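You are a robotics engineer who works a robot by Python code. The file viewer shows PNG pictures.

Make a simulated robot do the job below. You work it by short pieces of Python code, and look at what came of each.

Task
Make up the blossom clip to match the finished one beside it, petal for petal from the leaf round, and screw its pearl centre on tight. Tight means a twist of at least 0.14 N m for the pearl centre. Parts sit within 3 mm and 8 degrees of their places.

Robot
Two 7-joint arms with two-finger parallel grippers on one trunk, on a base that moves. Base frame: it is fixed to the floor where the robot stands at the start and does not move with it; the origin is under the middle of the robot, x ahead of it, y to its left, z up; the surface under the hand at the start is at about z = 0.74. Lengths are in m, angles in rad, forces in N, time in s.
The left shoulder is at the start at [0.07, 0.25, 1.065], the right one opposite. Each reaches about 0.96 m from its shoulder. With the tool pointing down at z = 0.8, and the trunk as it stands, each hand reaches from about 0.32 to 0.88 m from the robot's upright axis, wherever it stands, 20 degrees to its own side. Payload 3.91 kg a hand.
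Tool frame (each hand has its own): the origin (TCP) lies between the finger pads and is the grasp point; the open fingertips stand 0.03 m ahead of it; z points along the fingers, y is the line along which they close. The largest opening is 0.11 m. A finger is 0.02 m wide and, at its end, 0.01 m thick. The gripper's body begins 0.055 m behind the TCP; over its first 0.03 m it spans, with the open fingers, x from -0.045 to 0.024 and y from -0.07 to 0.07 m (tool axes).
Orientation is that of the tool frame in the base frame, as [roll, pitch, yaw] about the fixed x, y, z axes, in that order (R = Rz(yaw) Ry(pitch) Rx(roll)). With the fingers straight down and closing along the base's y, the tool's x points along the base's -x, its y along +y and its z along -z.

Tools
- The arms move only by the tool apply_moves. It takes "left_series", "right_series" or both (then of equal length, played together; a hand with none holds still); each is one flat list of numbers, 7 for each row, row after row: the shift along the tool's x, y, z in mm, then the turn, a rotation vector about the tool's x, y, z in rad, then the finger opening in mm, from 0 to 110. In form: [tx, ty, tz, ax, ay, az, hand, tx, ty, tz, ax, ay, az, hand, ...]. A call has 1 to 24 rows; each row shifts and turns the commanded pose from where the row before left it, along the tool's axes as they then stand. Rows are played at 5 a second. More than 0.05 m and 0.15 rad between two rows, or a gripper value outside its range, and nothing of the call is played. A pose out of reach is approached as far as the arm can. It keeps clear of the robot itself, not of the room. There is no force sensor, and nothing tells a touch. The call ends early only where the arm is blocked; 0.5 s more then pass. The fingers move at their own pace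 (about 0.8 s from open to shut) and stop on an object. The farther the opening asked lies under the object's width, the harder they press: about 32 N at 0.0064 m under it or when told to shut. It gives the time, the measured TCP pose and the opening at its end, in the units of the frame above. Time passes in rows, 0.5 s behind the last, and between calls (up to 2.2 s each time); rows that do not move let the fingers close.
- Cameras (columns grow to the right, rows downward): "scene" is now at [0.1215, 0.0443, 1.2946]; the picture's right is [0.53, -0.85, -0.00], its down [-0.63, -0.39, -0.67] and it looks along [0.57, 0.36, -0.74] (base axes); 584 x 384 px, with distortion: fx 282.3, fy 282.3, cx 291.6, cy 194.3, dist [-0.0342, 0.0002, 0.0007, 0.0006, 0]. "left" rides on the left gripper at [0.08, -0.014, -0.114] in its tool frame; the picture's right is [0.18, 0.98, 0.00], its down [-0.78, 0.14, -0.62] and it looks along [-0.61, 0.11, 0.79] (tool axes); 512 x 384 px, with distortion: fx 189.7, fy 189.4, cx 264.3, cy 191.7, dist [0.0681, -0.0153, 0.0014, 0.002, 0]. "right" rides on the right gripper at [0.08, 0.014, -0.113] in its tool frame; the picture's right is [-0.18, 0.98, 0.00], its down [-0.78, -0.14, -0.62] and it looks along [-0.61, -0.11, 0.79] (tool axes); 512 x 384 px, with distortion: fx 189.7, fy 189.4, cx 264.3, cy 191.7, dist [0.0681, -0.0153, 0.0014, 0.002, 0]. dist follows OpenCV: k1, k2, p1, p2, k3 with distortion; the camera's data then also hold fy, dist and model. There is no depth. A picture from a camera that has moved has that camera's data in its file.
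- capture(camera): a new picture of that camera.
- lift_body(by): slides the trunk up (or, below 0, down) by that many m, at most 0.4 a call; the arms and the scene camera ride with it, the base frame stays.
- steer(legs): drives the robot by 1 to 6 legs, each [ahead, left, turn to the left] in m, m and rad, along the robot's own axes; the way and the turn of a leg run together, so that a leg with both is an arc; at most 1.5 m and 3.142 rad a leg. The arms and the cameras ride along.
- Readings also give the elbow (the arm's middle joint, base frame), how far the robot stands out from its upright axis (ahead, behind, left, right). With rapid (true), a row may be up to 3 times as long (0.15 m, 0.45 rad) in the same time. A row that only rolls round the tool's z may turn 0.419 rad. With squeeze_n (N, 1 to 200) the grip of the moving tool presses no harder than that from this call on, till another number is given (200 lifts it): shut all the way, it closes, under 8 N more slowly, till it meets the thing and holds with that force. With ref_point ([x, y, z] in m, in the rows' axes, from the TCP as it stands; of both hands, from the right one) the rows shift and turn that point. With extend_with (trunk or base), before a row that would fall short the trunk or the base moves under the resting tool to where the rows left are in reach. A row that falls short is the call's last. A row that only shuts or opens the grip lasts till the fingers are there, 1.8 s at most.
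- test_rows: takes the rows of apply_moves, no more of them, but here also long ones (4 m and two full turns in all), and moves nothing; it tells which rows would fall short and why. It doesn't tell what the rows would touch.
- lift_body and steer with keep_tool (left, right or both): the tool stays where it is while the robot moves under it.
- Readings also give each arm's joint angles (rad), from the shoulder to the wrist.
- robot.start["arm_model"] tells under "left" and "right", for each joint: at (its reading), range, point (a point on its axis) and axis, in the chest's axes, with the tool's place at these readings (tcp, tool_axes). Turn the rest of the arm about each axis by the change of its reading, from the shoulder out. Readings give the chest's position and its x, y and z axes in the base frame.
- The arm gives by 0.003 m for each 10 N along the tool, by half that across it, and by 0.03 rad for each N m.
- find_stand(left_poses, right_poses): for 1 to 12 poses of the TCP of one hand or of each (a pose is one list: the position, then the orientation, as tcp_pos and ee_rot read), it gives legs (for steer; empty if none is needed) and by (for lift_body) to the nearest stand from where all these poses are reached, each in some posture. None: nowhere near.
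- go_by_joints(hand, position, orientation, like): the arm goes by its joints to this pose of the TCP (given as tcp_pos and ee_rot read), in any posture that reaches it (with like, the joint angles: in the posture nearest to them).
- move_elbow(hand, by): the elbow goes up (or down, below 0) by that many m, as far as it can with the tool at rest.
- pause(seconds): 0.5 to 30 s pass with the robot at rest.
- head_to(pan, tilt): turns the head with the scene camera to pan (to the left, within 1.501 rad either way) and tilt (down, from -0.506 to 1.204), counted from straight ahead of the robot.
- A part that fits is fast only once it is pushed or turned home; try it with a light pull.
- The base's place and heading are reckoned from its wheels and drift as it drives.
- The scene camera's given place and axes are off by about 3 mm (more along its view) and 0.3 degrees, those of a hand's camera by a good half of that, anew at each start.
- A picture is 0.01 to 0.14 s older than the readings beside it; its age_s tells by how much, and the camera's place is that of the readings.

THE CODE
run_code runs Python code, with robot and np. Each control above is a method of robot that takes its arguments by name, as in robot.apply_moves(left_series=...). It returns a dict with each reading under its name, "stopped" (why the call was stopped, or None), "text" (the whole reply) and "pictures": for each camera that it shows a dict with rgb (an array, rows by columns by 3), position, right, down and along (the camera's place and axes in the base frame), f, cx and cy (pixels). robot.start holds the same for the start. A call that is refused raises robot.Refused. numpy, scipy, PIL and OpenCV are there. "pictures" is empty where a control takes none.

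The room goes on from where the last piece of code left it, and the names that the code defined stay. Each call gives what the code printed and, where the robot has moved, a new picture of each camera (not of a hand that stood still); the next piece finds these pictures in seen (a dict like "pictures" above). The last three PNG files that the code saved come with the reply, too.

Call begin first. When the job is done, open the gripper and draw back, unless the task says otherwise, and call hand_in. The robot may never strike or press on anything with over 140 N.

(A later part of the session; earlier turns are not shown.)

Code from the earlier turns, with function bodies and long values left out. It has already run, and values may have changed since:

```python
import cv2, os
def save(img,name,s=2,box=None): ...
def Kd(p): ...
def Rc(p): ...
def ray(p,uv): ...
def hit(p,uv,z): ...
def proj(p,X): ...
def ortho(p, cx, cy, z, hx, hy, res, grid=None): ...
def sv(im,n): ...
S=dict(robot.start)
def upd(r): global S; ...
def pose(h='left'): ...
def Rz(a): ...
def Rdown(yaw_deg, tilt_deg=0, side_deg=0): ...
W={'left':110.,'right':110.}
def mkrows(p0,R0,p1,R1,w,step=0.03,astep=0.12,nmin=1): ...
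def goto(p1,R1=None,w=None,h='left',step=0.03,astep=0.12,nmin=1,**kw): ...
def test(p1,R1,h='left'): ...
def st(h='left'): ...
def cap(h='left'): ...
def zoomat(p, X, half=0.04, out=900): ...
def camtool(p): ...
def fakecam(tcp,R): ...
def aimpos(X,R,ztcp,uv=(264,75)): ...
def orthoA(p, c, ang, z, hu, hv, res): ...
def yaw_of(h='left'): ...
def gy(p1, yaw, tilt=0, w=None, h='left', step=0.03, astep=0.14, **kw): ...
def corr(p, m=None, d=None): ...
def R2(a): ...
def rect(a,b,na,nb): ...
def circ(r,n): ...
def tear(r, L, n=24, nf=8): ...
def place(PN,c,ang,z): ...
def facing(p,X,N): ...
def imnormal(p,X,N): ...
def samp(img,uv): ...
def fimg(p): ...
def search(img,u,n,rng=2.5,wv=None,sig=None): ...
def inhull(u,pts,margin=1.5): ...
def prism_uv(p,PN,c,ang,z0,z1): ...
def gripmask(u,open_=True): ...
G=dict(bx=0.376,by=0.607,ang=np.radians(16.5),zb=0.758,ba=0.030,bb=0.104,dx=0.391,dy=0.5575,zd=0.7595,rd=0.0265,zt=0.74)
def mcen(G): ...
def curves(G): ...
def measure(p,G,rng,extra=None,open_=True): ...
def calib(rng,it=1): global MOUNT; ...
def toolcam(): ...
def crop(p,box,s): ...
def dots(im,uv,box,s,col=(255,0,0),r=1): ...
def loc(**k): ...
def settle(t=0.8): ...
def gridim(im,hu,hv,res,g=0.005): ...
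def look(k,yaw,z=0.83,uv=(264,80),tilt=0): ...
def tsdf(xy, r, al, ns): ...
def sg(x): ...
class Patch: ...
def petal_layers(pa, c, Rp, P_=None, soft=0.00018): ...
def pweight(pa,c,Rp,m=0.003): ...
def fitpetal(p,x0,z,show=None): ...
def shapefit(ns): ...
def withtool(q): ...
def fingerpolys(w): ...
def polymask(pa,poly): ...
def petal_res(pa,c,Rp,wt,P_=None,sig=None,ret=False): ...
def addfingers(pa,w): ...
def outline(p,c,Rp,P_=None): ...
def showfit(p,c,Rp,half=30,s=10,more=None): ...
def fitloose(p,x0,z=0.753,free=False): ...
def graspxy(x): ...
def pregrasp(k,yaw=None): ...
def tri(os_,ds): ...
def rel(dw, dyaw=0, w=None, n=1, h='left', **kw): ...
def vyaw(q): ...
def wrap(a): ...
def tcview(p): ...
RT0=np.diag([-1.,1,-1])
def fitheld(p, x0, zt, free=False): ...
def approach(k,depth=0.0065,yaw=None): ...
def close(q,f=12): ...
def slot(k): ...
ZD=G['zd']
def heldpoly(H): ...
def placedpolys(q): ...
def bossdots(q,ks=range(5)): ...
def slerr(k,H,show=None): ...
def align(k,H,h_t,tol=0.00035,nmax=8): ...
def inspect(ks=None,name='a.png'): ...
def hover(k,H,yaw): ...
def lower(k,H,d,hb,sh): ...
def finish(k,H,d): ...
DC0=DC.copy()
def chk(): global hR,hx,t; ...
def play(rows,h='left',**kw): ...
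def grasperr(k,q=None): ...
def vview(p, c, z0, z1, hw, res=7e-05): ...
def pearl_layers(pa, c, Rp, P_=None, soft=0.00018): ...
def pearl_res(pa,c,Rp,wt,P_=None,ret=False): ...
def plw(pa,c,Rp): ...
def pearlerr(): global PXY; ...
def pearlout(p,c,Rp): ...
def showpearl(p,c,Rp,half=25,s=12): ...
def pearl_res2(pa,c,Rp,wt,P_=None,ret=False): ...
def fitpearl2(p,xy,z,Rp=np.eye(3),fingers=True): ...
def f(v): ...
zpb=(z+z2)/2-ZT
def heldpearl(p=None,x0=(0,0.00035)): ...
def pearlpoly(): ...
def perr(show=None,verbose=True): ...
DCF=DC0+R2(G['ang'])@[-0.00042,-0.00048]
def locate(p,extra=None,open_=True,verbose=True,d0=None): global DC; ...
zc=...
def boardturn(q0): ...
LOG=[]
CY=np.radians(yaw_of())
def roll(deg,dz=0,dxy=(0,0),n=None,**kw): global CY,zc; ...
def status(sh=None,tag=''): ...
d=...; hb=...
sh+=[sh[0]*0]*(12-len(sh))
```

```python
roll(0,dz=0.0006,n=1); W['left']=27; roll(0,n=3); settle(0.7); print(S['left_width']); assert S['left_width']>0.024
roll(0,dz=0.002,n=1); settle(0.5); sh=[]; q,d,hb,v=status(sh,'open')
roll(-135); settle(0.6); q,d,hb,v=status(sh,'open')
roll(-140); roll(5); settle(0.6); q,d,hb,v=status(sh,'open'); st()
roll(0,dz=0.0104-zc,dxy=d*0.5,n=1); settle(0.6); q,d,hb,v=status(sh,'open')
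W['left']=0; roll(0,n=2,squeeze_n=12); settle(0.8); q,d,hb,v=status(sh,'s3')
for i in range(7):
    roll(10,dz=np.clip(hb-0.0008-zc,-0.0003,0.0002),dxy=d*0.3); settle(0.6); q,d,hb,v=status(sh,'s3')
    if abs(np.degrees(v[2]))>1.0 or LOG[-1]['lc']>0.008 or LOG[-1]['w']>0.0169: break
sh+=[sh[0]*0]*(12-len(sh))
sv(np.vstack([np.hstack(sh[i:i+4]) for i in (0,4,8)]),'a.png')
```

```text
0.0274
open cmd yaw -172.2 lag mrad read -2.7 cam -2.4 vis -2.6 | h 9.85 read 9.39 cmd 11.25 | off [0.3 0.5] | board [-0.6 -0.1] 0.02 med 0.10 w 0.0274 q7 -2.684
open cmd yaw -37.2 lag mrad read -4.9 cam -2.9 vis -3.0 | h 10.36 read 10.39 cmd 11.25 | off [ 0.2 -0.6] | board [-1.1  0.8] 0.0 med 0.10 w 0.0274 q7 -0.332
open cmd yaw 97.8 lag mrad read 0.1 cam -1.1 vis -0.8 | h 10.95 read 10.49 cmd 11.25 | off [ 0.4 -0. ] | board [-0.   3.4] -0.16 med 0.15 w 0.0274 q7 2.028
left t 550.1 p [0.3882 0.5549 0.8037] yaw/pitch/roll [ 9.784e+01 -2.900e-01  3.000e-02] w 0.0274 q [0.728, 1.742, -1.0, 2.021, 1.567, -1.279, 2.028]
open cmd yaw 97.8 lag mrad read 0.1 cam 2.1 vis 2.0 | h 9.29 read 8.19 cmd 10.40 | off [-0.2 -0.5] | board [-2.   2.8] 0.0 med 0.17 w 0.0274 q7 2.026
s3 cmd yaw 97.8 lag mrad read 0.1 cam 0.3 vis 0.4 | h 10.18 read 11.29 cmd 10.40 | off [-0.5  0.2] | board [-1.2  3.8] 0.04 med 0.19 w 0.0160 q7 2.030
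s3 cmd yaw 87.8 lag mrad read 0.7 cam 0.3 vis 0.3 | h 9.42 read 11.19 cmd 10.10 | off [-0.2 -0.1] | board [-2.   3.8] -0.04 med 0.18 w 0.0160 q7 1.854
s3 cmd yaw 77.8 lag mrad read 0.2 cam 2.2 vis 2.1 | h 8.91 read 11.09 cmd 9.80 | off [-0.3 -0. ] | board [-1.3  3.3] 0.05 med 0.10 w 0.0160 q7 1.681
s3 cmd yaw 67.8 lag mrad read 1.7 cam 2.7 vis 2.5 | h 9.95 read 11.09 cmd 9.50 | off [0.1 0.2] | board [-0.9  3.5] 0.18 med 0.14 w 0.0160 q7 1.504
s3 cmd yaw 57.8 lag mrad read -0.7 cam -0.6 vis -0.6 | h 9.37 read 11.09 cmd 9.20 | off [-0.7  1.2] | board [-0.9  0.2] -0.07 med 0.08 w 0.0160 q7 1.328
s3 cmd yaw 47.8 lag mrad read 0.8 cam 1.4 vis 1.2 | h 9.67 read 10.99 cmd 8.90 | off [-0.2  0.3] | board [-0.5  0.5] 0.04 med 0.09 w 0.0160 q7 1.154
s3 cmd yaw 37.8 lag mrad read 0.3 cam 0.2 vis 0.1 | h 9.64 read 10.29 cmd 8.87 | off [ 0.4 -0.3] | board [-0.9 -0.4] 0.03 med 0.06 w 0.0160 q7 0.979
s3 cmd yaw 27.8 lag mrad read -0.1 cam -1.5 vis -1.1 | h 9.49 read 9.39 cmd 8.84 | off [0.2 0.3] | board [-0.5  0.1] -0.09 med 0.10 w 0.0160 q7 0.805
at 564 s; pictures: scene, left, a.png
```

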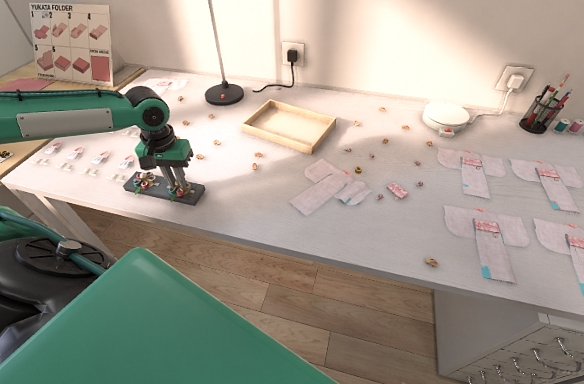

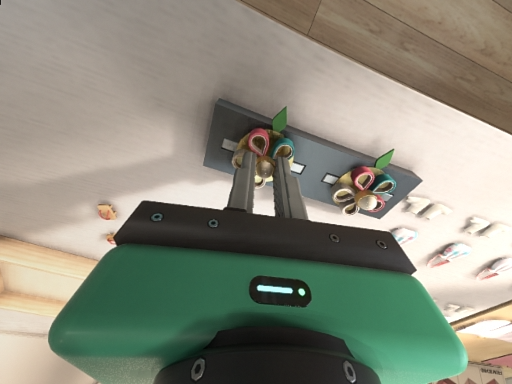

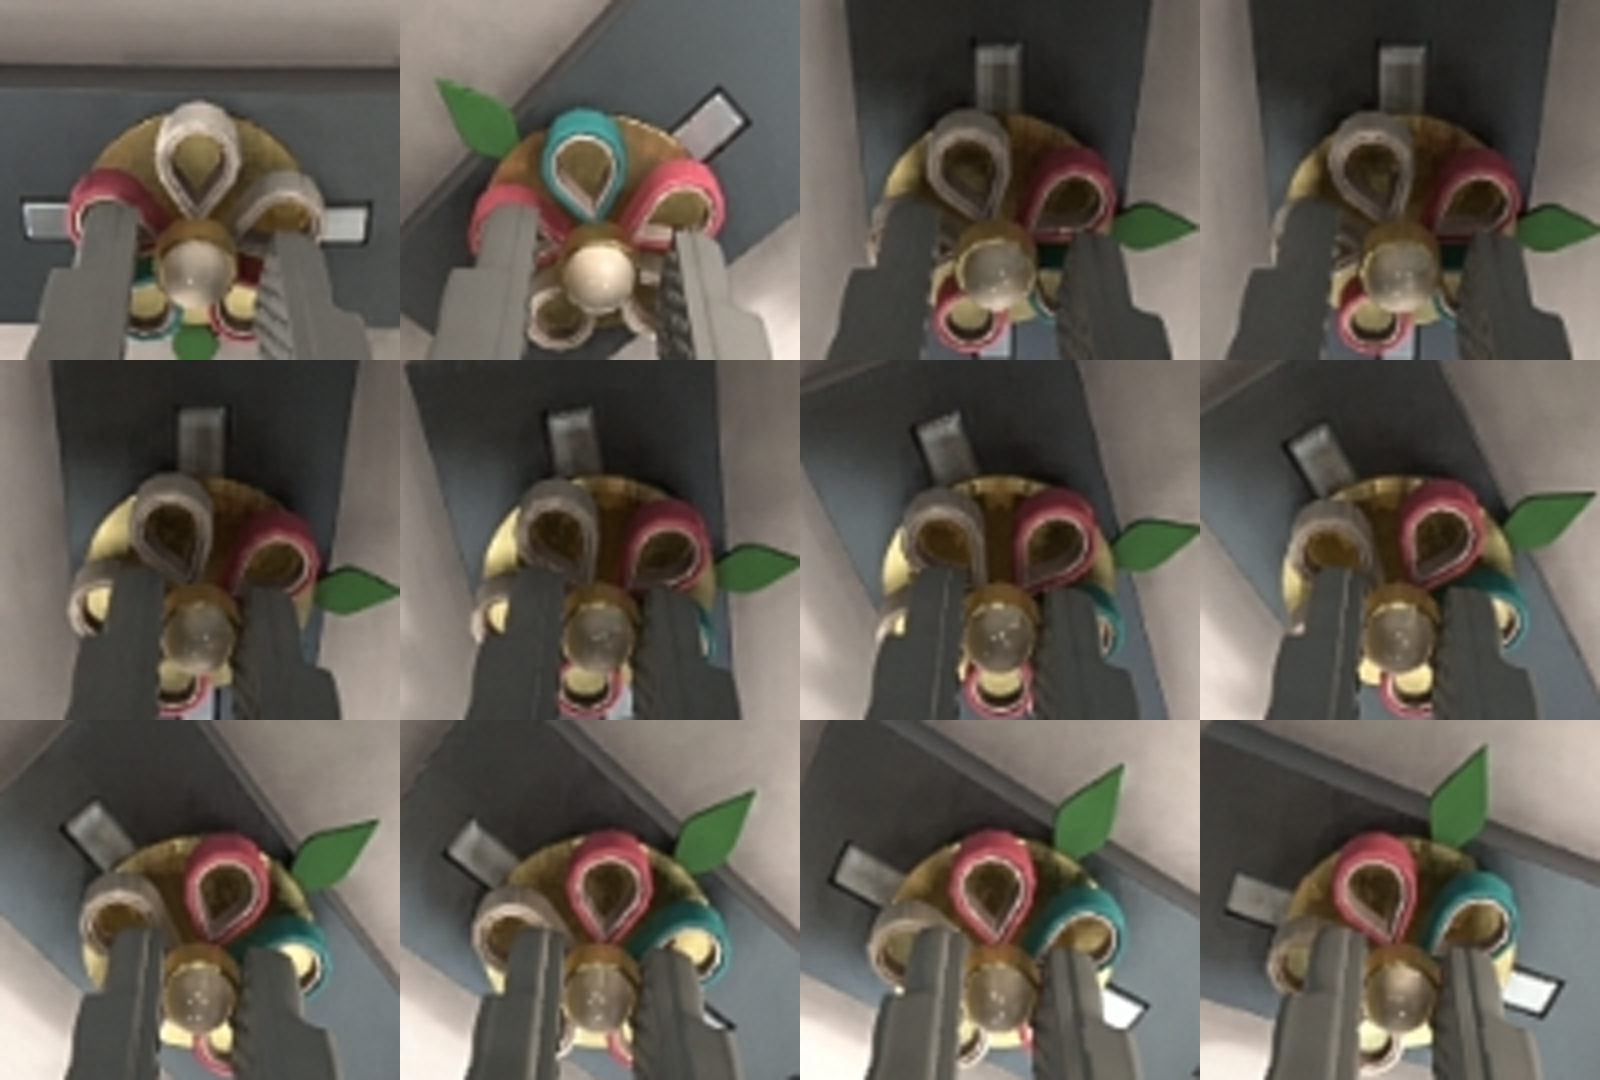

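```python
YAW_FLAT=np.degrees(CY)
roll(0,dz=0.0005,n=1); W['left']=27; roll(0,n=3); settle(0.7); assert S['left_width']>0.024
roll(0,dz=0.03,n=4)
def sideview():
    gy([0.389,0.557,0.85],17,0,w=110)
    R=Rdown(17,42); pp=aimpos([*DCF,0.772],R,0.825,(264,115))
    gy(pp,17,42); settle(); p=cap(); qa=locate(p,extra=placedpolys(corr(p))+[prism_uv(corr(p),circ(0.0095,16),DCF,0,0.77,0.79)])
    return qa
qa=sideview()
MC=DC0+R2(G['ang'])@[0,0.104]
R=Rdown(17,42); pp=aimpos([*MC,0.772],R,0.825,(264,115)); gy([pp[0],pp[1]-0.05,0.835],17,42); gy(pp,17,42); settle(); p=cap(); qb=locate(p,extra=placedpolys(corr(p))+[prism_uv(corr(p),circ(0.0095,16),DCF,0,0.77,0.79)])
sv(np.hstack([vview(qa,DCF,0.75,0.795,0.024,0.00006),vview(qb,MC,0.75,0.795,0.024,0.00006)]),'a.png')
```

```text
n 79 6 med 0.08 d [ 0.53 -0.93 -0.65 -0.99 -0.17 -0.09] disc shift [-0.38 -0.54] tcp vis [387.67 563.1  825.37] read [387.6 562.8 825.1]
n 75 7 med 0.07 d [ 0.42 -0.88  0.16 -0.15 -0.32 -0.34] disc shift [-0.38 -0.5 ] tcp vis [356.41 663.88 825.6 ] read [356.7 664.1 825.5]
view elevation 31.3
view elevation 31.6
at 573 s; pictures: scene, left, a.png
```

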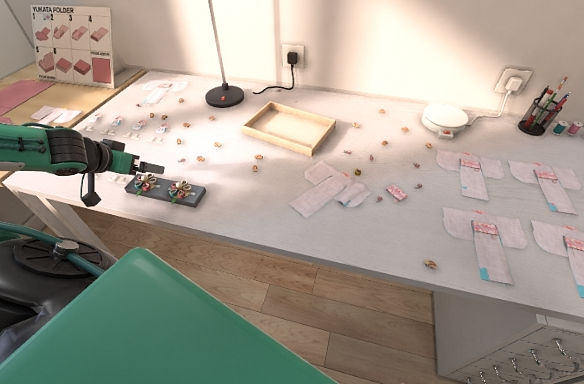

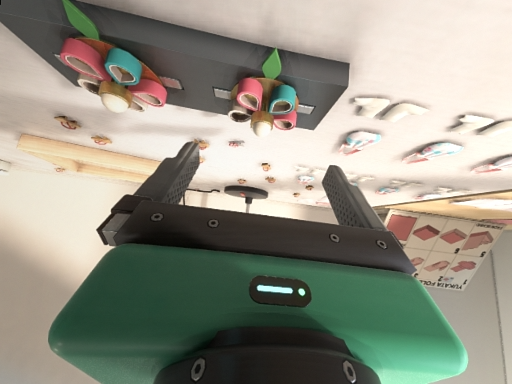

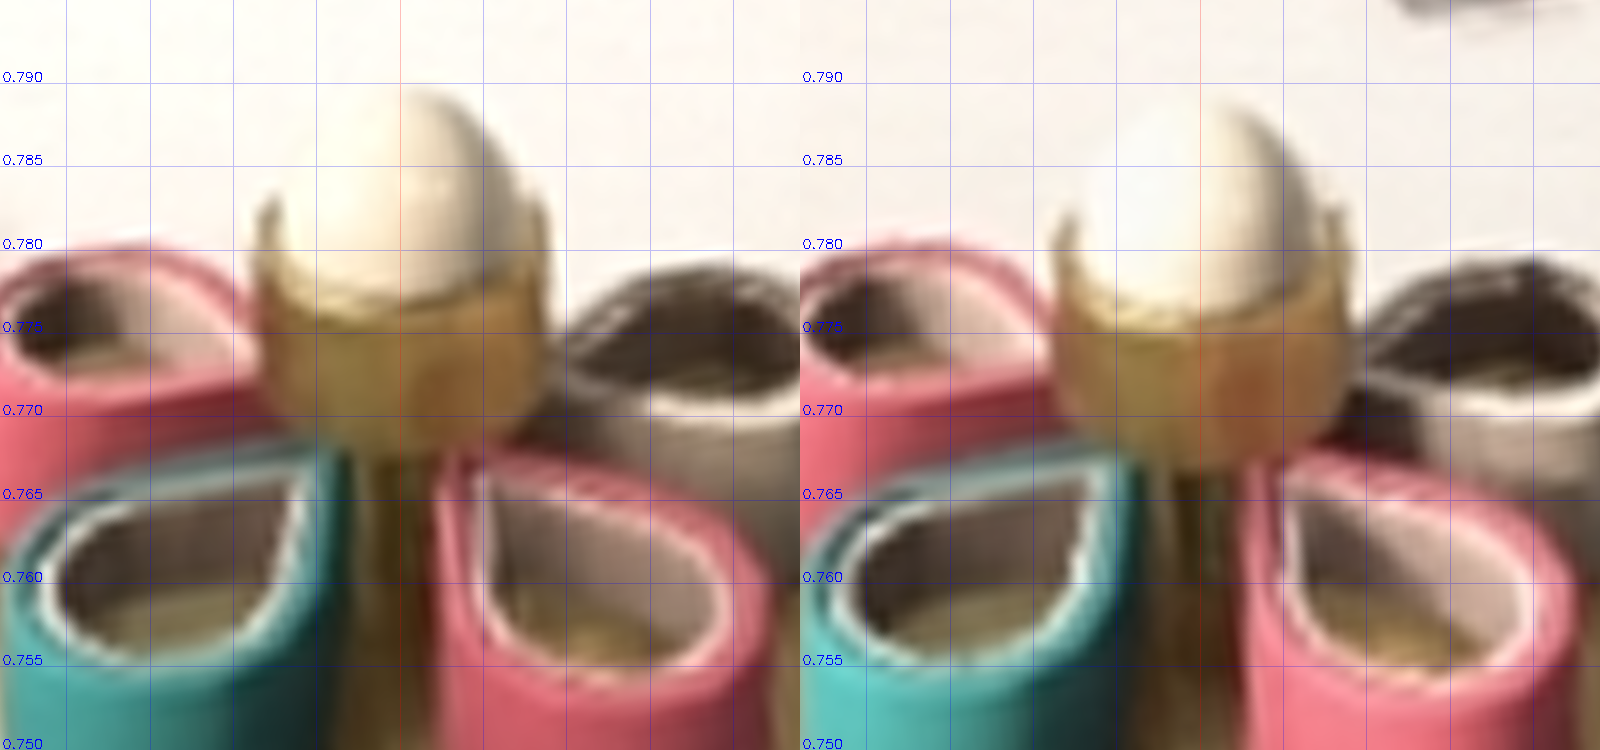

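```python
gy([0.385,0.62,0.86],17,15); gy([*DCF,0.85],60,0,w=27); gy([*DCF,0.825],YAW_FLAT+95,0); settle(1.0); gy([*DCF,0.825],YAW_FLAT+90,0); settle(0.8); st()
CY=np.radians(yaw_of()); zc=S['left_tcp_pos'][2]-zpb-ZD
q,d,hb,v=status(None,'open'); zc=hb
roll(0,dz=0.016-hb,dxy=d,n=3); settle(0.6); q,d,hb,v=status(None,'open')
assert np.linalg.norm(d)<0.002
roll(0,dz=0.0108-zc,dxy=d*0.6,n=2); settle(0.6); q,d,hb,v=status(None,'open')
for i in range(3):
    if np.linalg.norm(d)<0.0006: break
    roll(0,dxy=d*0.5,n=1); settle(0.6); q,d,hb,v=status(None,'open')
sh=[]; W['left']=0; roll(0,n=2,squeeze_n=12); settle(0.8); q,d,hb,v=status(sh,'s4')
for i in range(11):
    roll(10,dz=np.clip(hb-0.0006-zc,-0.0002,0.0002),dxy=d*0.3); settle(0.6); q,d,hb,v=status(sh,'s4')
    if abs(np.degrees(v[2]))>1.0 or LOG[-1]['lc']>0.008 or LOG[-1]['w']>0.0171: break
sh+=[sh[0]*0]*(12-len(sh))
sv(np.vstack([np.hstack(sh[i:i+4]) for i in (0,4,8)]),'a.png')
```

```text
left t 581.0 p [0.3901 0.5579 0.8261] yaw/pitch/roll [ 1.1783e+02 -6.0000e-02 -3.0000e-02] w 0.0272 q [-0.248, 2.262, -0.494, 2.025, 2.082, -0.667, 2.166]
open cmd yaw 117.8 lag mrad read 0.0 cam 1.0 vis 1.2 | h 32.63 read 32.89 cmd 32.89 | off [ 0.4 -1.1] | board [-0.1  3.1] -0.08 med 0.14 w 0.0272 q7 2.166
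open cmd yaw 117.8 lag mrad read 0.0 cam 2.1 vis 2.2 | h 15.99 read 14.79 cmd 16.00 | off [-0.1  0.2] | board [-0.9  2.1] -0.04 med 0.06 w 0.0272 q7 2.189
open cmd yaw 117.8 lag mrad read 0.0 cam -0.1 vis 0.2 | h 10.16 read 9.79 cmd 10.80 | off [-0.3  1. ] | board [-0.4  2.4] -0.16 med 0.11 w 0.0272 q7 2.199
open cmd yaw 117.8 lag mrad read 0.0 cam 0.8 vis 1.0 | h 10.04 read 9.89 cmd 10.80 | off [-0.6 -0.1] | board [-1.6  3.5] -0.13 med 0.12 w 0.0272 q7 2.196
s4 cmd yaw 117.8 lag mrad read 2.0 cam 1.0 vis 1.3 | h 9.76 read 10.79 cmd 10.80 | off [ 0.2 -0.1] | board [-1.2  1.7] -0.33 med 0.31 w 0.0160 q7 2.187
s4 cmd yaw 107.8 lag mrad read -0.5 cam -1.2 vis -1.1 | h 10.04 read 9.89 cmd 10.60 | off [-0.3 -0.2] | board [-1.3  3.7] -0.13 med 0.22 w 0.0160 q7 2.037
s4 cmd yaw 97.8 lag mrad read -1.9 cam -1.5 vis -1.4 | h 10.19 read 9.69 cmd 10.40 | off [-0.2 -0.1] | board [-1.2  2.2] 0.05 med 0.15 w 0.0160 q7 1.880
s4 cmd yaw 87.8 lag mrad read -4.4 cam -2.7 vis -2.7 | h 10.05 read 9.69 cmd 10.20 | off [-0.1 -0. ] | board [-1.2  3.1] -0.1 med 0.15 w 0.0160 q7 1.726
s4 cmd yaw 77.8 lag mrad read -0.9 cam -1.9 vis -2.2 | h 9.03 read 9.69 cmd 10.00 | off [-0.9  2.3] | board [-1.4  1.4] 0.06 med 0.15 w 0.0160 q7 1.566
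s4 cmd yaw 67.8 lag mrad read 0.7 cam -1.1 vis -1.4 | h 10.24 read 9.69 cmd 9.80 | off [ 0.4 -0. ] | board [-0.8  3. ] 0.13 med 0.16 w 0.0160 q7 1.407
s4 cmd yaw 57.8 lag mrad read -1.8 cam -0.2 vis -0.3 | h 9.75 read 8.69 cmd 9.64 | off [-0.3 -0. ] | board [-1.2  1.9] -0.06 med 0.09 w 0.0160 q7 1.239
s4 cmd yaw 47.8 lag mrad read -4.3 cam -5.4 vis -5.3 | h 9.67 read 8.69 cmd 9.44 | off [-0.1 -1.2] | board [0.2 0.2] -0.04 med 0.09 w 0.0160 q7 1.068
s4 cmd yaw 37.8 lag mrad read -6.7 cam -4.2 vis -4.5 | h 9.78 read 8.69 cmd 9.24 | off [ 0.2 -0.7] | board [-1.4  0.2] 0.05 med 0.09 w 0.0160 q7 0.906
s4 cmd yaw 27.8 lag mrad read -4.2 cam -3.8 vis -3.8 | h 9.69 read 8.59 cmd 9.18 | off [ 0.1 -0.5] | board [-1.4 -0.2] -0.04 med 0.08 w 0.0160 q7 0.738
s4 cmd yaw 17.8 lag mrad read -3.7 cam -2.2 vis -2.2 | h 9.68 read 9.69 cmd 9.09 | off [-0.1 -0.4] | board [-0.1  1.1] -0.03 med 0.09 w 0.0160 q7 0.574
s4 cmd yaw 7.8 lag mrad read -1.1 cam -1.3 vis -1.1 | h 9.50 read 9.59 cmd 9.08 | off [-0.4  0. ] | board [-0.9  1. ] -0.13 med 0.10 w 0.0160 q7 0.403
at 603 s; pictures: scene, left, a.png
```

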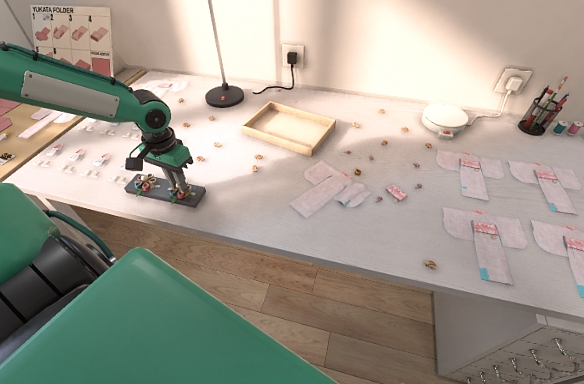

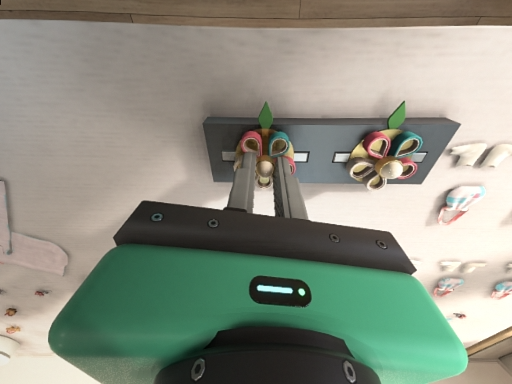

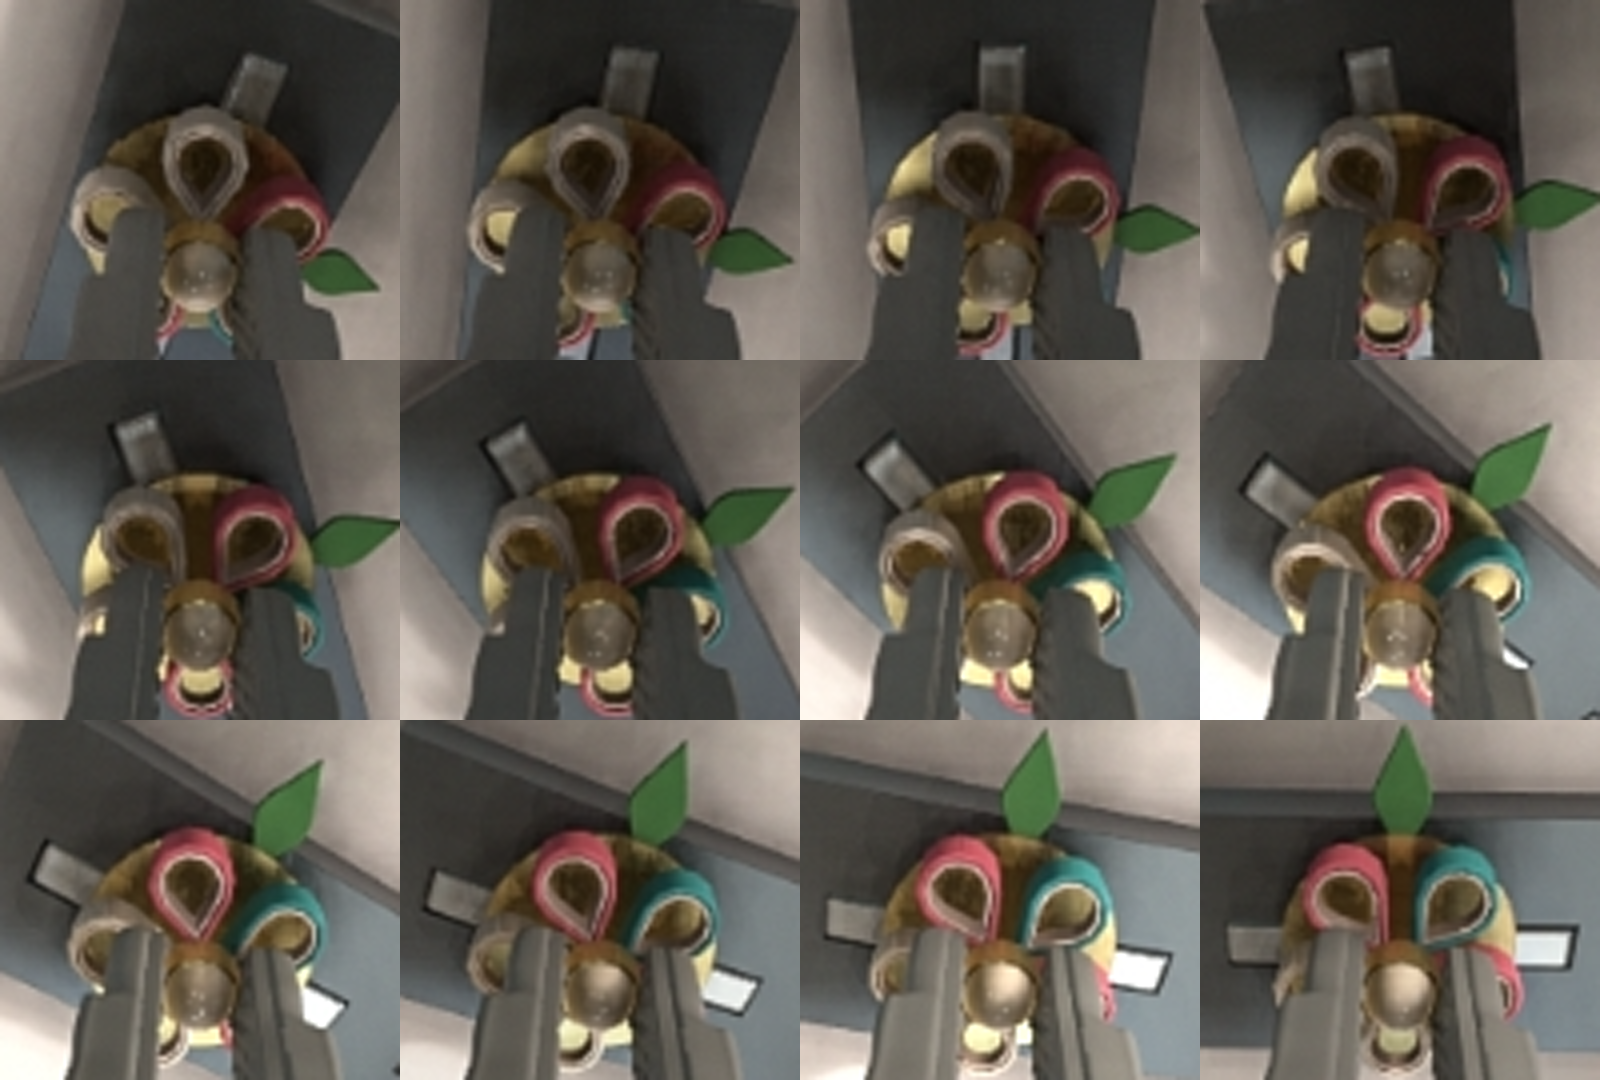

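```python
sh=[]
for i in range(12):
    roll(8,dz=np.clip(hb-0.0006-zc,-0.0002,0.0002),dxy=d*0.3); settle(0.6); q,d,hb,v=status(sh,'s4')
    if abs(np.degrees(v[2]))>1.0 or LOG[-1]['lc']>0.006 or LOG[-1]['w']>0.0164: break
sh+=[sh[0]*0]*(12-len(sh))
sv(np.vstack([np.hstack(sh[i:i+4]) for i in (0,4,8)]),'a.png')
```

```text
s4 cmd yaw -0.2 lag mrad read -4.7 cam -2.9 vis -3.2 | h 9.73 read 8.19 cmd 8.90 | off [0.1 0.2] | board [-0.5  1.3] 0.03 med 0.08 w 0.0160 q7 0.264
s4 cmd yaw -8.2 lag mrad read 1.9 cam 2.3 vis 2.1 | h 9.52 read 8.19 cmd 9.10 | off [0.1 0.3] | board [-1.3  0. ] 0.02 med 0.10 w 0.0160 q7 0.133
s4 cmd yaw -16.2 lag mrad read -3.4 cam -1.9 vis -1.7 | h 9.48 read 8.19 cmd 8.92 | off [0.  0.3] | board [-0.3 -1.2] -0.03 med 0.08 w 0.0160 q7 -0.005
s4 cmd yaw -24.2 lag mrad read 0.2 cam 2.3 vis 2.2 | h 9.50 read 8.09 cmd 8.88 | off [-0.1  0.2] | board [-0.3 -1.2] 0.04 med 0.10 w 0.0160 q7 -0.141
s4 cmd yaw -32.2 lag mrad read -2.2 cam -2.6 vis -2.6 | h 9.39 read 8.09 cmd 8.90 | off [-0.5  0. ] | board [-0.6  1.4] -0.07 med 0.09 w 0.0160 q7 -0.276
s4 cmd yaw -40.2 lag mrad read -0.6 cam -0.4 vis -0.0 | h 9.45 read 8.09 cmd 8.79 | off [-0.4 -0.1] | board [-0.4  1.1] -0.11 med 0.10 w 0.0160 q7 -0.412
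s4 cmd yaw -48.2 lag mrad read -1.9 cam -2.9 vis -2.4 | h 9.23 read 9.59 cmd 8.85 | off [-0.1 -0.3] | board [-0.2 -0. ] -0.16 med 0.16 w 0.0160 q7 -0.552
s4 cmd yaw -56.2 lag mrad read -3.3 cam -2.9 vis -2.6 | h 9.82 read 9.49 cmd 8.65 | off [ 0.  -0.2] | board [-0.7 -1. ] -0.05 med 0.12 w 0.0160 q7 -0.693
s4 cmd yaw -64.2 lag mrad read -2.7 cam -0.4 vis -0.3 | h 9.29 read 9.59 cmd 8.85 | off [-0.2  0.1] | board [-0.7  0.4] -0.04 med 0.10 w 0.0160 q7 -0.833
s4 cmd yaw -72.2 lag mrad read -1.1 cam -0.0 vis -0.0 | h 9.25 read 9.49 cmd 8.69 | off [-0.1  0. ] | board [-0.8  0.5] -0.04 med 0.16 w 0.0160 q7 -0.970
s4 cmd yaw -80.2 lag mrad read -1.4 cam -1.9 vis -1.8 | h 8.96 read 9.49 cmd 8.65 | off [-0.1  0.2] | board [ 0.  -0.6] -0.12 med 0.15 w 0.0160 q7 -1.110
s4 cmd yaw -88.2 lag mrad read -0.8 cam 0.6 vis 0.6 | h 9.27 read 9.49 cmd 8.45 | off [-0.1  0.1] | board [-0.1 -0.8] -0.07 med 0.13 w 0.0160 q7 -1.246
at 617 s; pictures: scene, left, a.png
```

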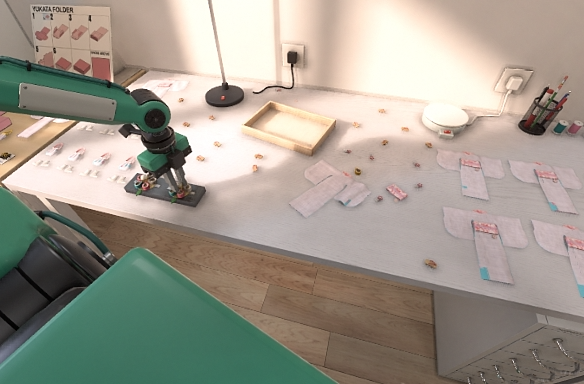

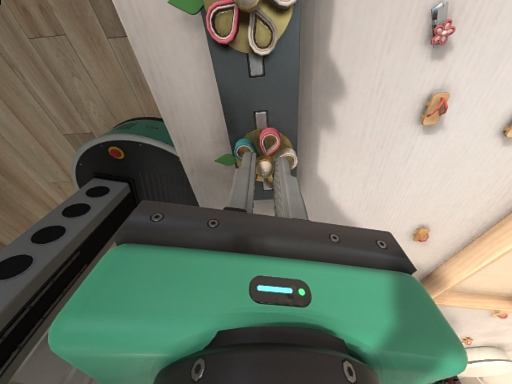

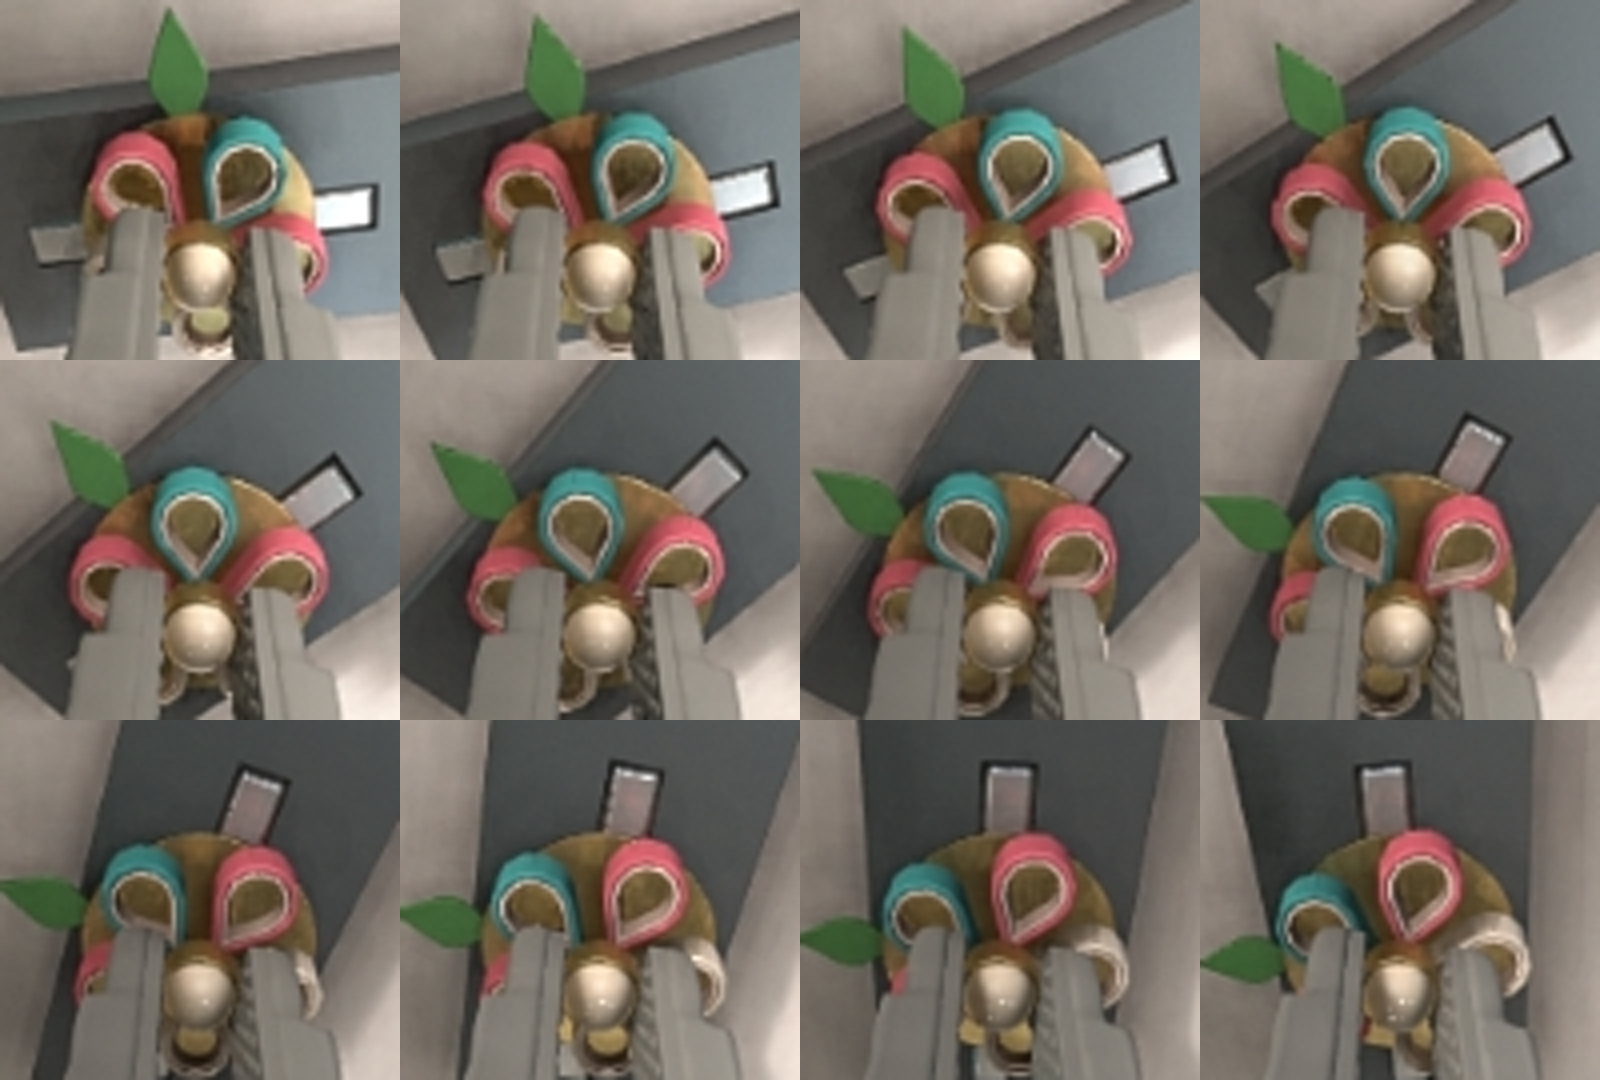

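```python
sh=[]
for i in range(10):
    roll(8,dz=np.clip(hb-0.0004-zc,-0.0002,0.0002),dxy=d*0.3); settle(0.6); q,d,hb,v=status(sh,'s4')
    if abs(np.degrees(v[2]))>1.0 or LOG[-1]['lc']>0.006 or LOG[-1]['w']>0.0164 or hb<0.0085: break
sh+=[sh[0]*0]*(12-len(sh))
sv(np.vstack([np.hstack(sh[i:i+4]) for i in (0,4,8)]),'a.png')
```

```text
s4 cmd yaw -96.2 lag mrad read -4.2 cam -4.0 vis -3.8 | h 9.17 read 8.89 cmd 8.65 | off [ 0.  -0.1] | board [-0.5  1.2] -0.1 med 0.14 w 0.0160 q7 -1.389
s4 cmd yaw -104.2 lag mrad read -1.6 cam -2.2 vis -2.0 | h 9.01 read 8.79 cmd 8.77 | off [0. 0.] | board [0.5 0.6] -0.13 med 0.13 w 0.0160 q7 -1.525
s4 cmd yaw -112.2 lag mrad read 0.1 cam -1.0 vis -0.5 | h 9.31 read 8.79 cmd 8.61 | off [-0.  0.] | board [ 0.3 -0.5] -0.3 med 0.21 w 0.0160 q7 -1.660
s4 cmd yaw -120.2 lag mrad read -0.3 cam -1.5 vis -1.2 | h 9.28 read 8.79 cmd 8.81 | off [ 0.1 -0. ] | board [-0.4 -0.1] -0.0 med 0.10 w 0.0160 q7 -1.799
s4 cmd yaw -128.2 lag mrad read 1.3 cam 2.8 vis 2.7 | h 9.69 read 8.79 cmd 8.88 | off [-0.  -0.5] | board [-1.  -0.4] 0.01 med 0.10 w 0.0160 q7 -1.934
s4 cmd yaw -136.2 lag mrad read -4.0 cam -3.5 vis -3.6 | h 9.39 read 8.79 cmd 9.08 | off [-0.  -0.3] | board [-1.3  0. ] -0.01 med 0.09 w 0.0160 q7 -2.077
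s4 cmd yaw -144.2 lag mrad read -5.4 cam -5.3 vis -5.0 | h 9.33 read 8.69 cmd 8.99 | off [-0.  -0.1] | board [ 0.6 -0.4] -0.08 med 0.12 w 0.0160 q7 -2.218
s4 cmd yaw -152.2 lag mrad read 0.2 cam -0.6 vis -0.9 | h 9.27 read 9.49 cmd 8.93 | off [-0.1 -0. ] | board [-0.1 -0.1] 0.04 med 0.11 w 0.0160 q7 -2.356
s4 cmd yaw -160.2 lag mrad read -1.2 cam -2.8 vis -2.8 | h 9.23 read 9.49 cmd 8.87 | off [-0.1 -0.2] | board [ 0.6 -0.2] 0.0 med 0.08 w 0.0160 q7 -2.498
s4 cmd yaw -168.2 lag mrad read 1.5 cam 0.6 vis 0.7 | h 9.06 read 9.49 cmd 8.83 | off [-0. -0.] | board [-0.7  0.2] 0.0 med 0.13 w 0.0160 q7 -2.630
at 629 s; pictures: scene, left, a.png
```

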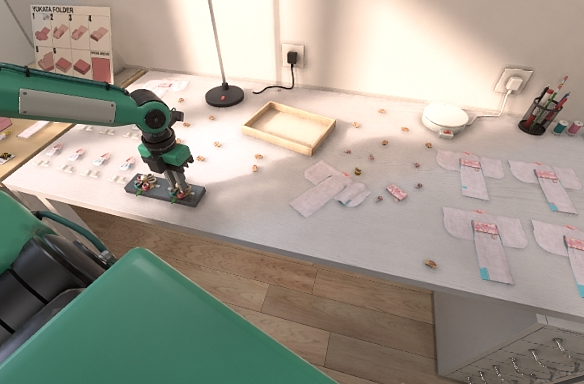

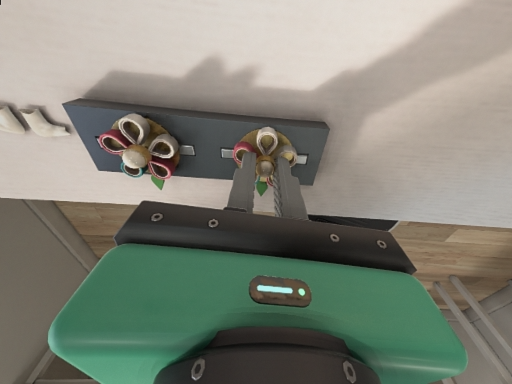

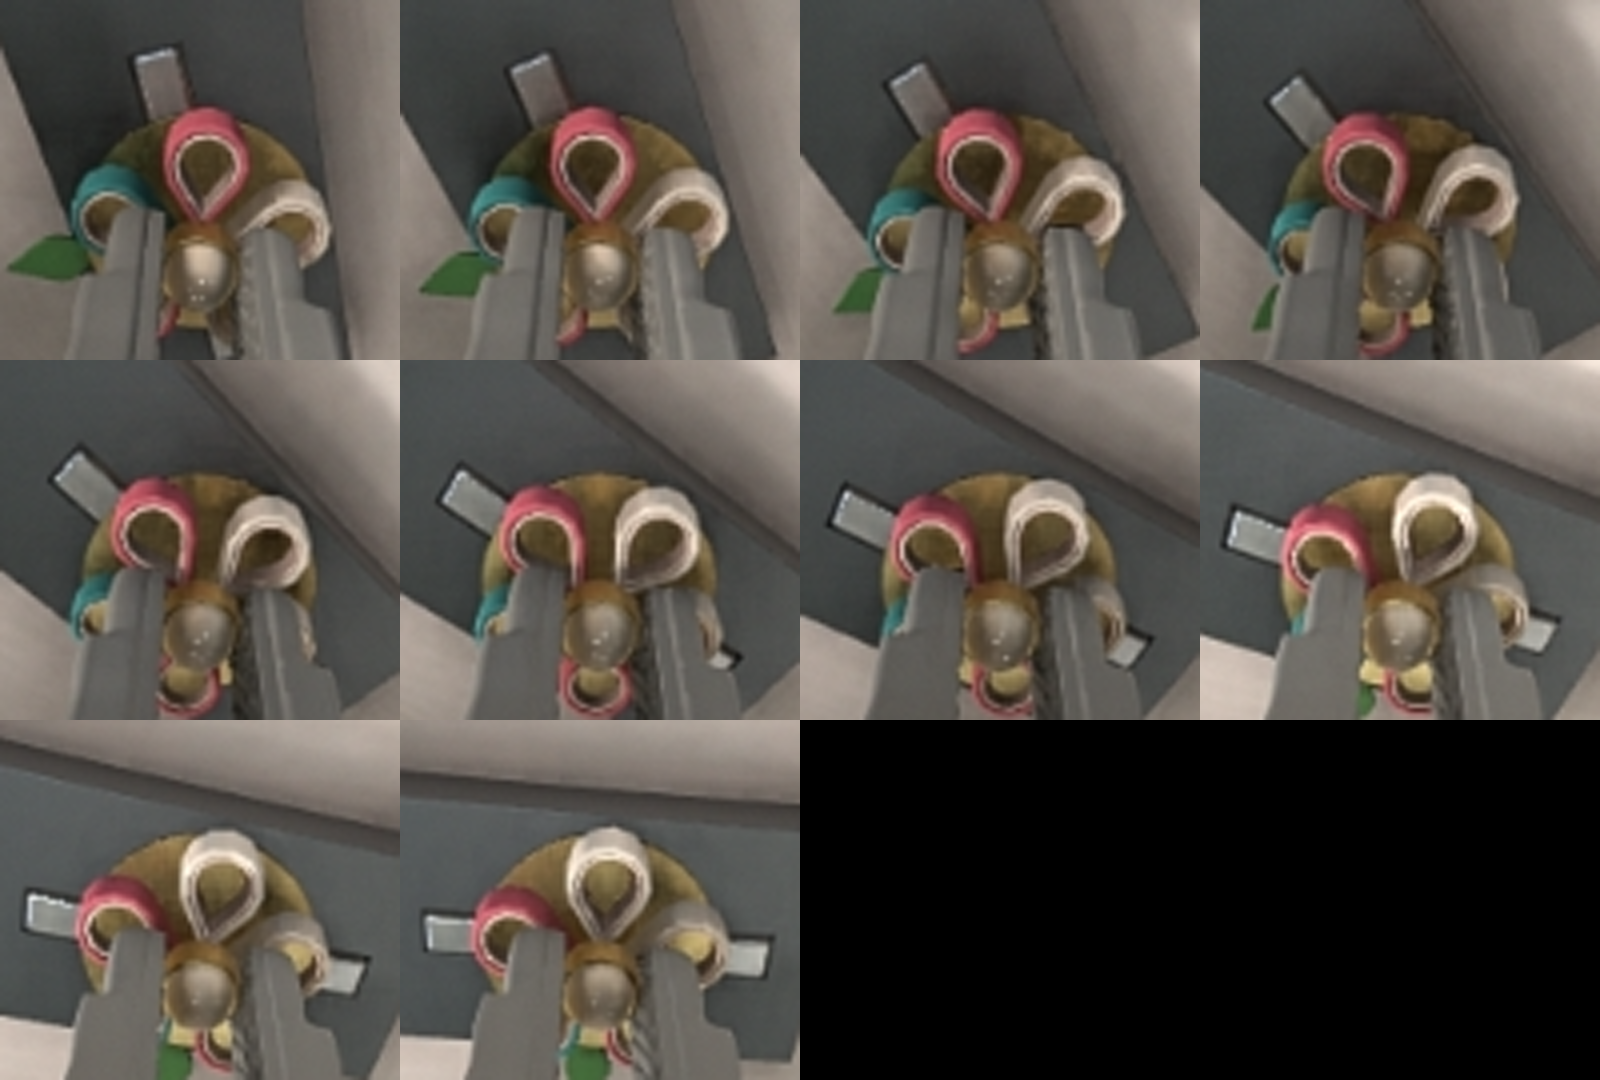

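```python
YAW_FLAT=np.degrees(CY); qa1=qa
roll(0,dz=0.0005,n=1); W['left']=27; roll(0,n=3); settle(0.7); assert S['left_width']>0.024
roll(0,dz=0.03,n=4)
qa=sideview(); st()
sv(np.hstack([vview(qa1,DCF,0.76,0.795,0.016,0.00005),vview(qa,DCF,0.76,0.795,0.016,0.00005),vview(qb,MC,0.76,0.795,0.016,0.00005)]),'a.png')
for qq,c in ((qa1,DCF),(qa,DCF),(qb,MC)):
    out=[]
    for z in (0.7715,0.7725):
        x,e,pa,wt=fitpearl2(qq,c,z,fingers=False); out.append(x)
    print(out)
```

```text
n 82 9 med 0.08 d [ 0.89  0.04  0.85  0.82 -0.39 -0.52] disc shift [-0.4  -0.37] tcp vis [386.79 563.37 825.96] read [386.  563.8 825.9]
left t 640.0 p [0.386  0.5638 0.8259] yaw/pitch/roll [ 17.05 -42.11  -0.26] w 0.1098 q [0.536, 2.03, -1.185, 2.306, 0.412, -0.508, 1.564]
view elevation 29.8
view elevation 30.0
view elevation 30.1
[array([0.39254206, 0.55832119]), array([0.39101034, 0.55777115])]
[array([0.39219508, 0.55918829]), array([0.39065523, 0.55862808])]
[array([0.36079172, 0.65783936]), array([0.35931601, 0.65733155])]
at 640 s; pictures: scene, left, a.png
```

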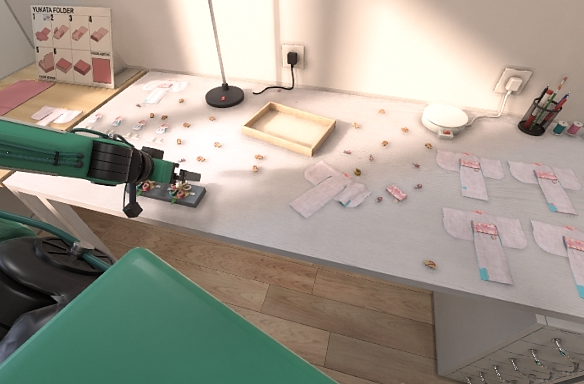

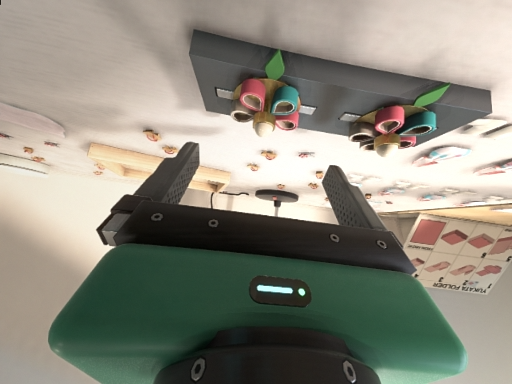

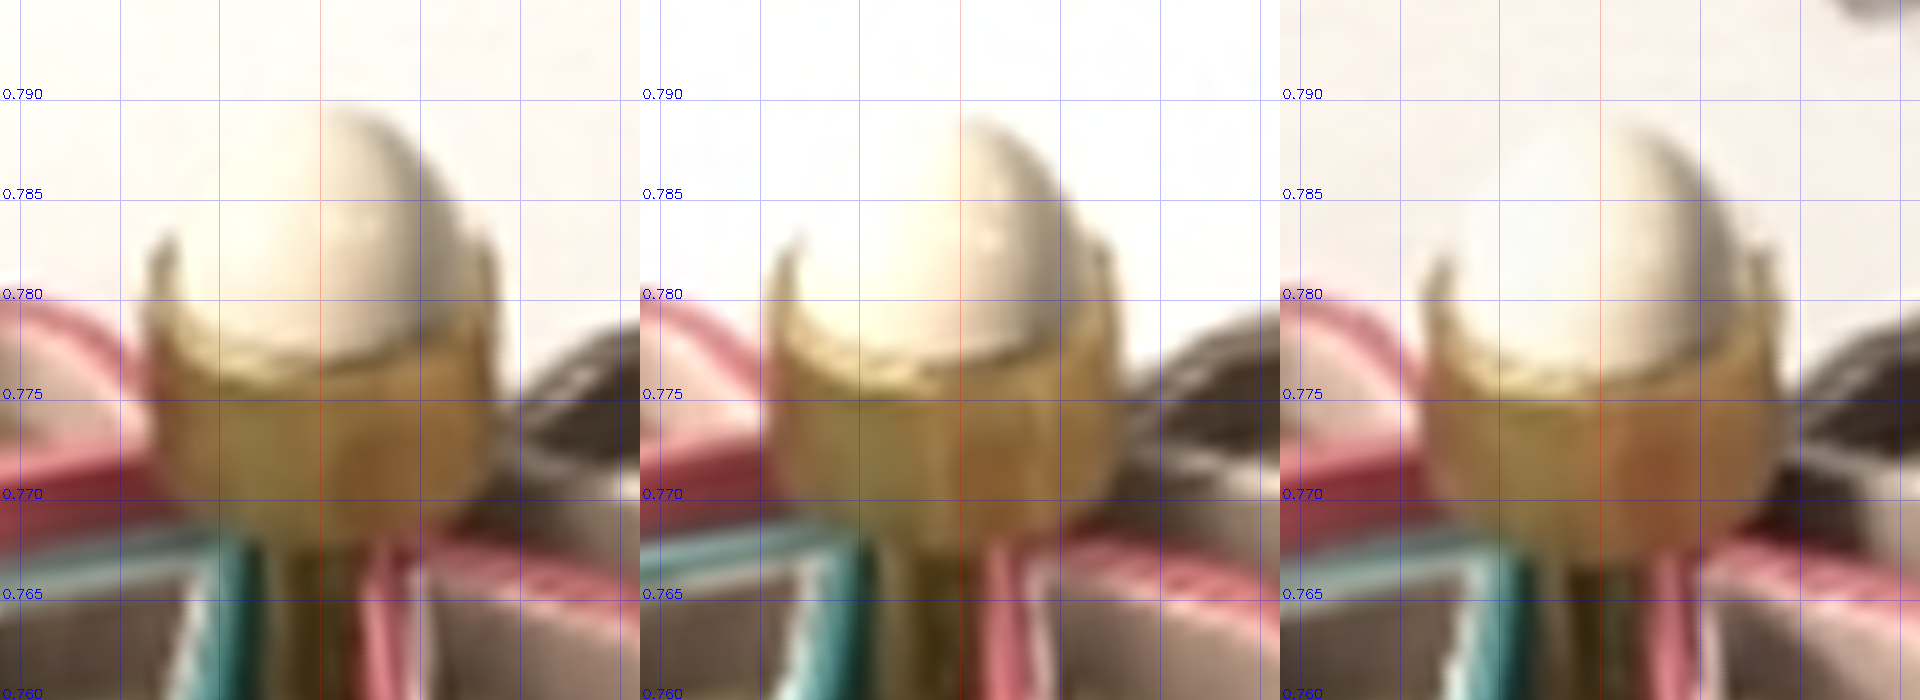

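```python
rows=[];tags=[]
ang=np.radians(np.arange(-80,80.1,0.5))
for L in LOG:
    q_=L['q']; t_=tcview(q_['raw'])
    if L['tag']=='open': continue
    x,e,pa,wt=fitpearl2(t_,[0,0.0004],zpb,RT0)
    def ring(r,h): 
        X=np.c_[x[0]+r*np.cos(ang),x[1]+r*np.sin(ang),np.full(len(ang),zpb-h)]
        return samp(fimg(q_['raw']),proj(t_,X))
    wall=np.mean([ring(0.0089,h) for h in (0.002,0.003,0.004,0.005)],0); top=np.mean([ring(r,0.007) for r in (0.008,0.0085)],0)
    nm=lambda a:a/a.mean()*90
    rows.append(np.r_[nm(wall),np.zeros((6,3)),nm(top)]); tags.append((L['tag'],round(np.degrees(L['cy'])),(x*1000).round(1).tolist()))
im=np.clip(np.array(rows),0,255).astype(np.uint8)
im=cv2.resize(im,None,fx=2,fy=16,interpolation=cv2.INTER_NEAREST)
for i,tg in enumerate(tags): cv2.putText(im,'%s %d'%tg[:2],(2,i*16+12),0,.4,(255,255,255),1)
sv(im,'a.png'); print(tags)
sel=[L for L in LOG if L['tag']=='s4'][12:24]
ims=[crop(L['q']['raw'],(248,150,282,182),12) for L in sel]
sv(np.vstack([np.hstack(ims[i:i+4]) for i in (0,4,8)]),'b.png')
```

```text
[('', 138, [-0.1, 0.8]), ('', 108, [-0.6, 1.6]), ('', 78, [0.8, 0.4]), ('', 48, [0.6, 0.3]), ('', 18, [-0.7, 1.1]), ('', -13, [-0.2, 1.1]), ('', -44, [-0.2, 1.0]), ('', -75, [0.0, 0.8]), ('', -106, [-0.5, 1.0]), ('', -137, [-0.5, 1.1]), ('', -168, [-0.3, 0.9]), ('s2', 138, [-1.2, 1.3]), ('s2', 118, [-2.1, 1.7]), ('s2', 98, [-2.0, 1.6]), ('s2', 78, [-0.9, 1.3]), ('s2', 58, [-2.2, 1.2]), ('s2', 38, [-2.0, 1.2]), ('s2', 18, [-1.4, 1.1]), ('s2', -2, [-2.0, 1.7]), ('s2', -22, [-1.6, 1.5]), ('s2', -42, [-1.5, 1.4]), ('s2', -62, [-1.4, 1.2]), ('s2', -82, [-1.0, 0.9]), ('s2', -92, [-1.3, 1.0]), ('s2', -102, [-1.4, 1.0]), ('s2', -112, [-1.7, 1.3]), ('s2', -122, [-1.8, 1.3]), ('s2', -132, [-1.6, 1.4]), ('s2', -142, [-1.4, 1.5]), ('s2', -152, [-1.6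, 1.5]), ('s2', -162, [-1.3, 1.2]), ('s2', -172, [-1.3, 1.0]), ('s3', 98, [-2.3, 1.6]), ('s3', 88, [-2.5, 1.6]), ('s3', 78, [-2.2, 1.6]), ('s3', 68, [-2.4, 1.6]), ('s3', 58, [-2.7, 1.4]), ('s3', 48, [-2.9, 1.6]), ('s3', 38, [-2.8, 1.5]), ('s3', 28, [-2.9, 1.6]), ('s4', 118, [-2.0, 1.8]), ('s4', 108, [-1.3, 1.6]), ('s4', 98, [-1.6, 1.5]), ('s4', 88, [-1.4, 1.4]), ('s4', 78, [-0.9, 1.0]), ('s4', 68, [-0.8, 0.9]), ('s4', 58, [-2.4, 1.3]), ('s4', 48, [-2.1, 1.2]), ('s4', 38, [-1.3, 1.3]), ('s4', 28, [-1.4, 1.2]), ('s4', 18, [-1.8, 1.6]), ('s4', 8, [-2.1, 1.7]), ('s4', 0, [-2.0, 1.8]), ('s4', -8, [-1.9, 1.9]), ('s4', -16, [-1.6, 1.8]), ('s4', -24, [-1.3, 1.5]), ('s4', -32, [-1.6, 1.5]), ('s4', -40, [-1.3, 1.4]), ('s4', -48, [-1.3, 1.3]), ('s4', -56, [-1.1, 1.1]), ('s4', -64, [-1.0, 1.1]), ('s4', -72, [-1.0, 1.0]), ('s4', -80, [-1.1, 0.9]), ('s4', -88, [-1.2, 1.0]), ('s4', -96, [-1.3, 1.1]), ('s4', -104, [-1.3, 1.1]), ('s4', -112, [-1.6, 1.4]), ('s4', -120, [-1.4, 1.2]), ('s4', -128, [-1.4, 1.4]), ('s4', -136, [-1.5, 1.6]), ('s4', -144, [-1.4, 1.5]), ('s4', -152, [-1.5, 1.4]), ('s4', -160, [-1.7, 1.4]), ('s4', -168, [-1.3, 1.0])]
at 640 s; pictures: a.png, b.png
```

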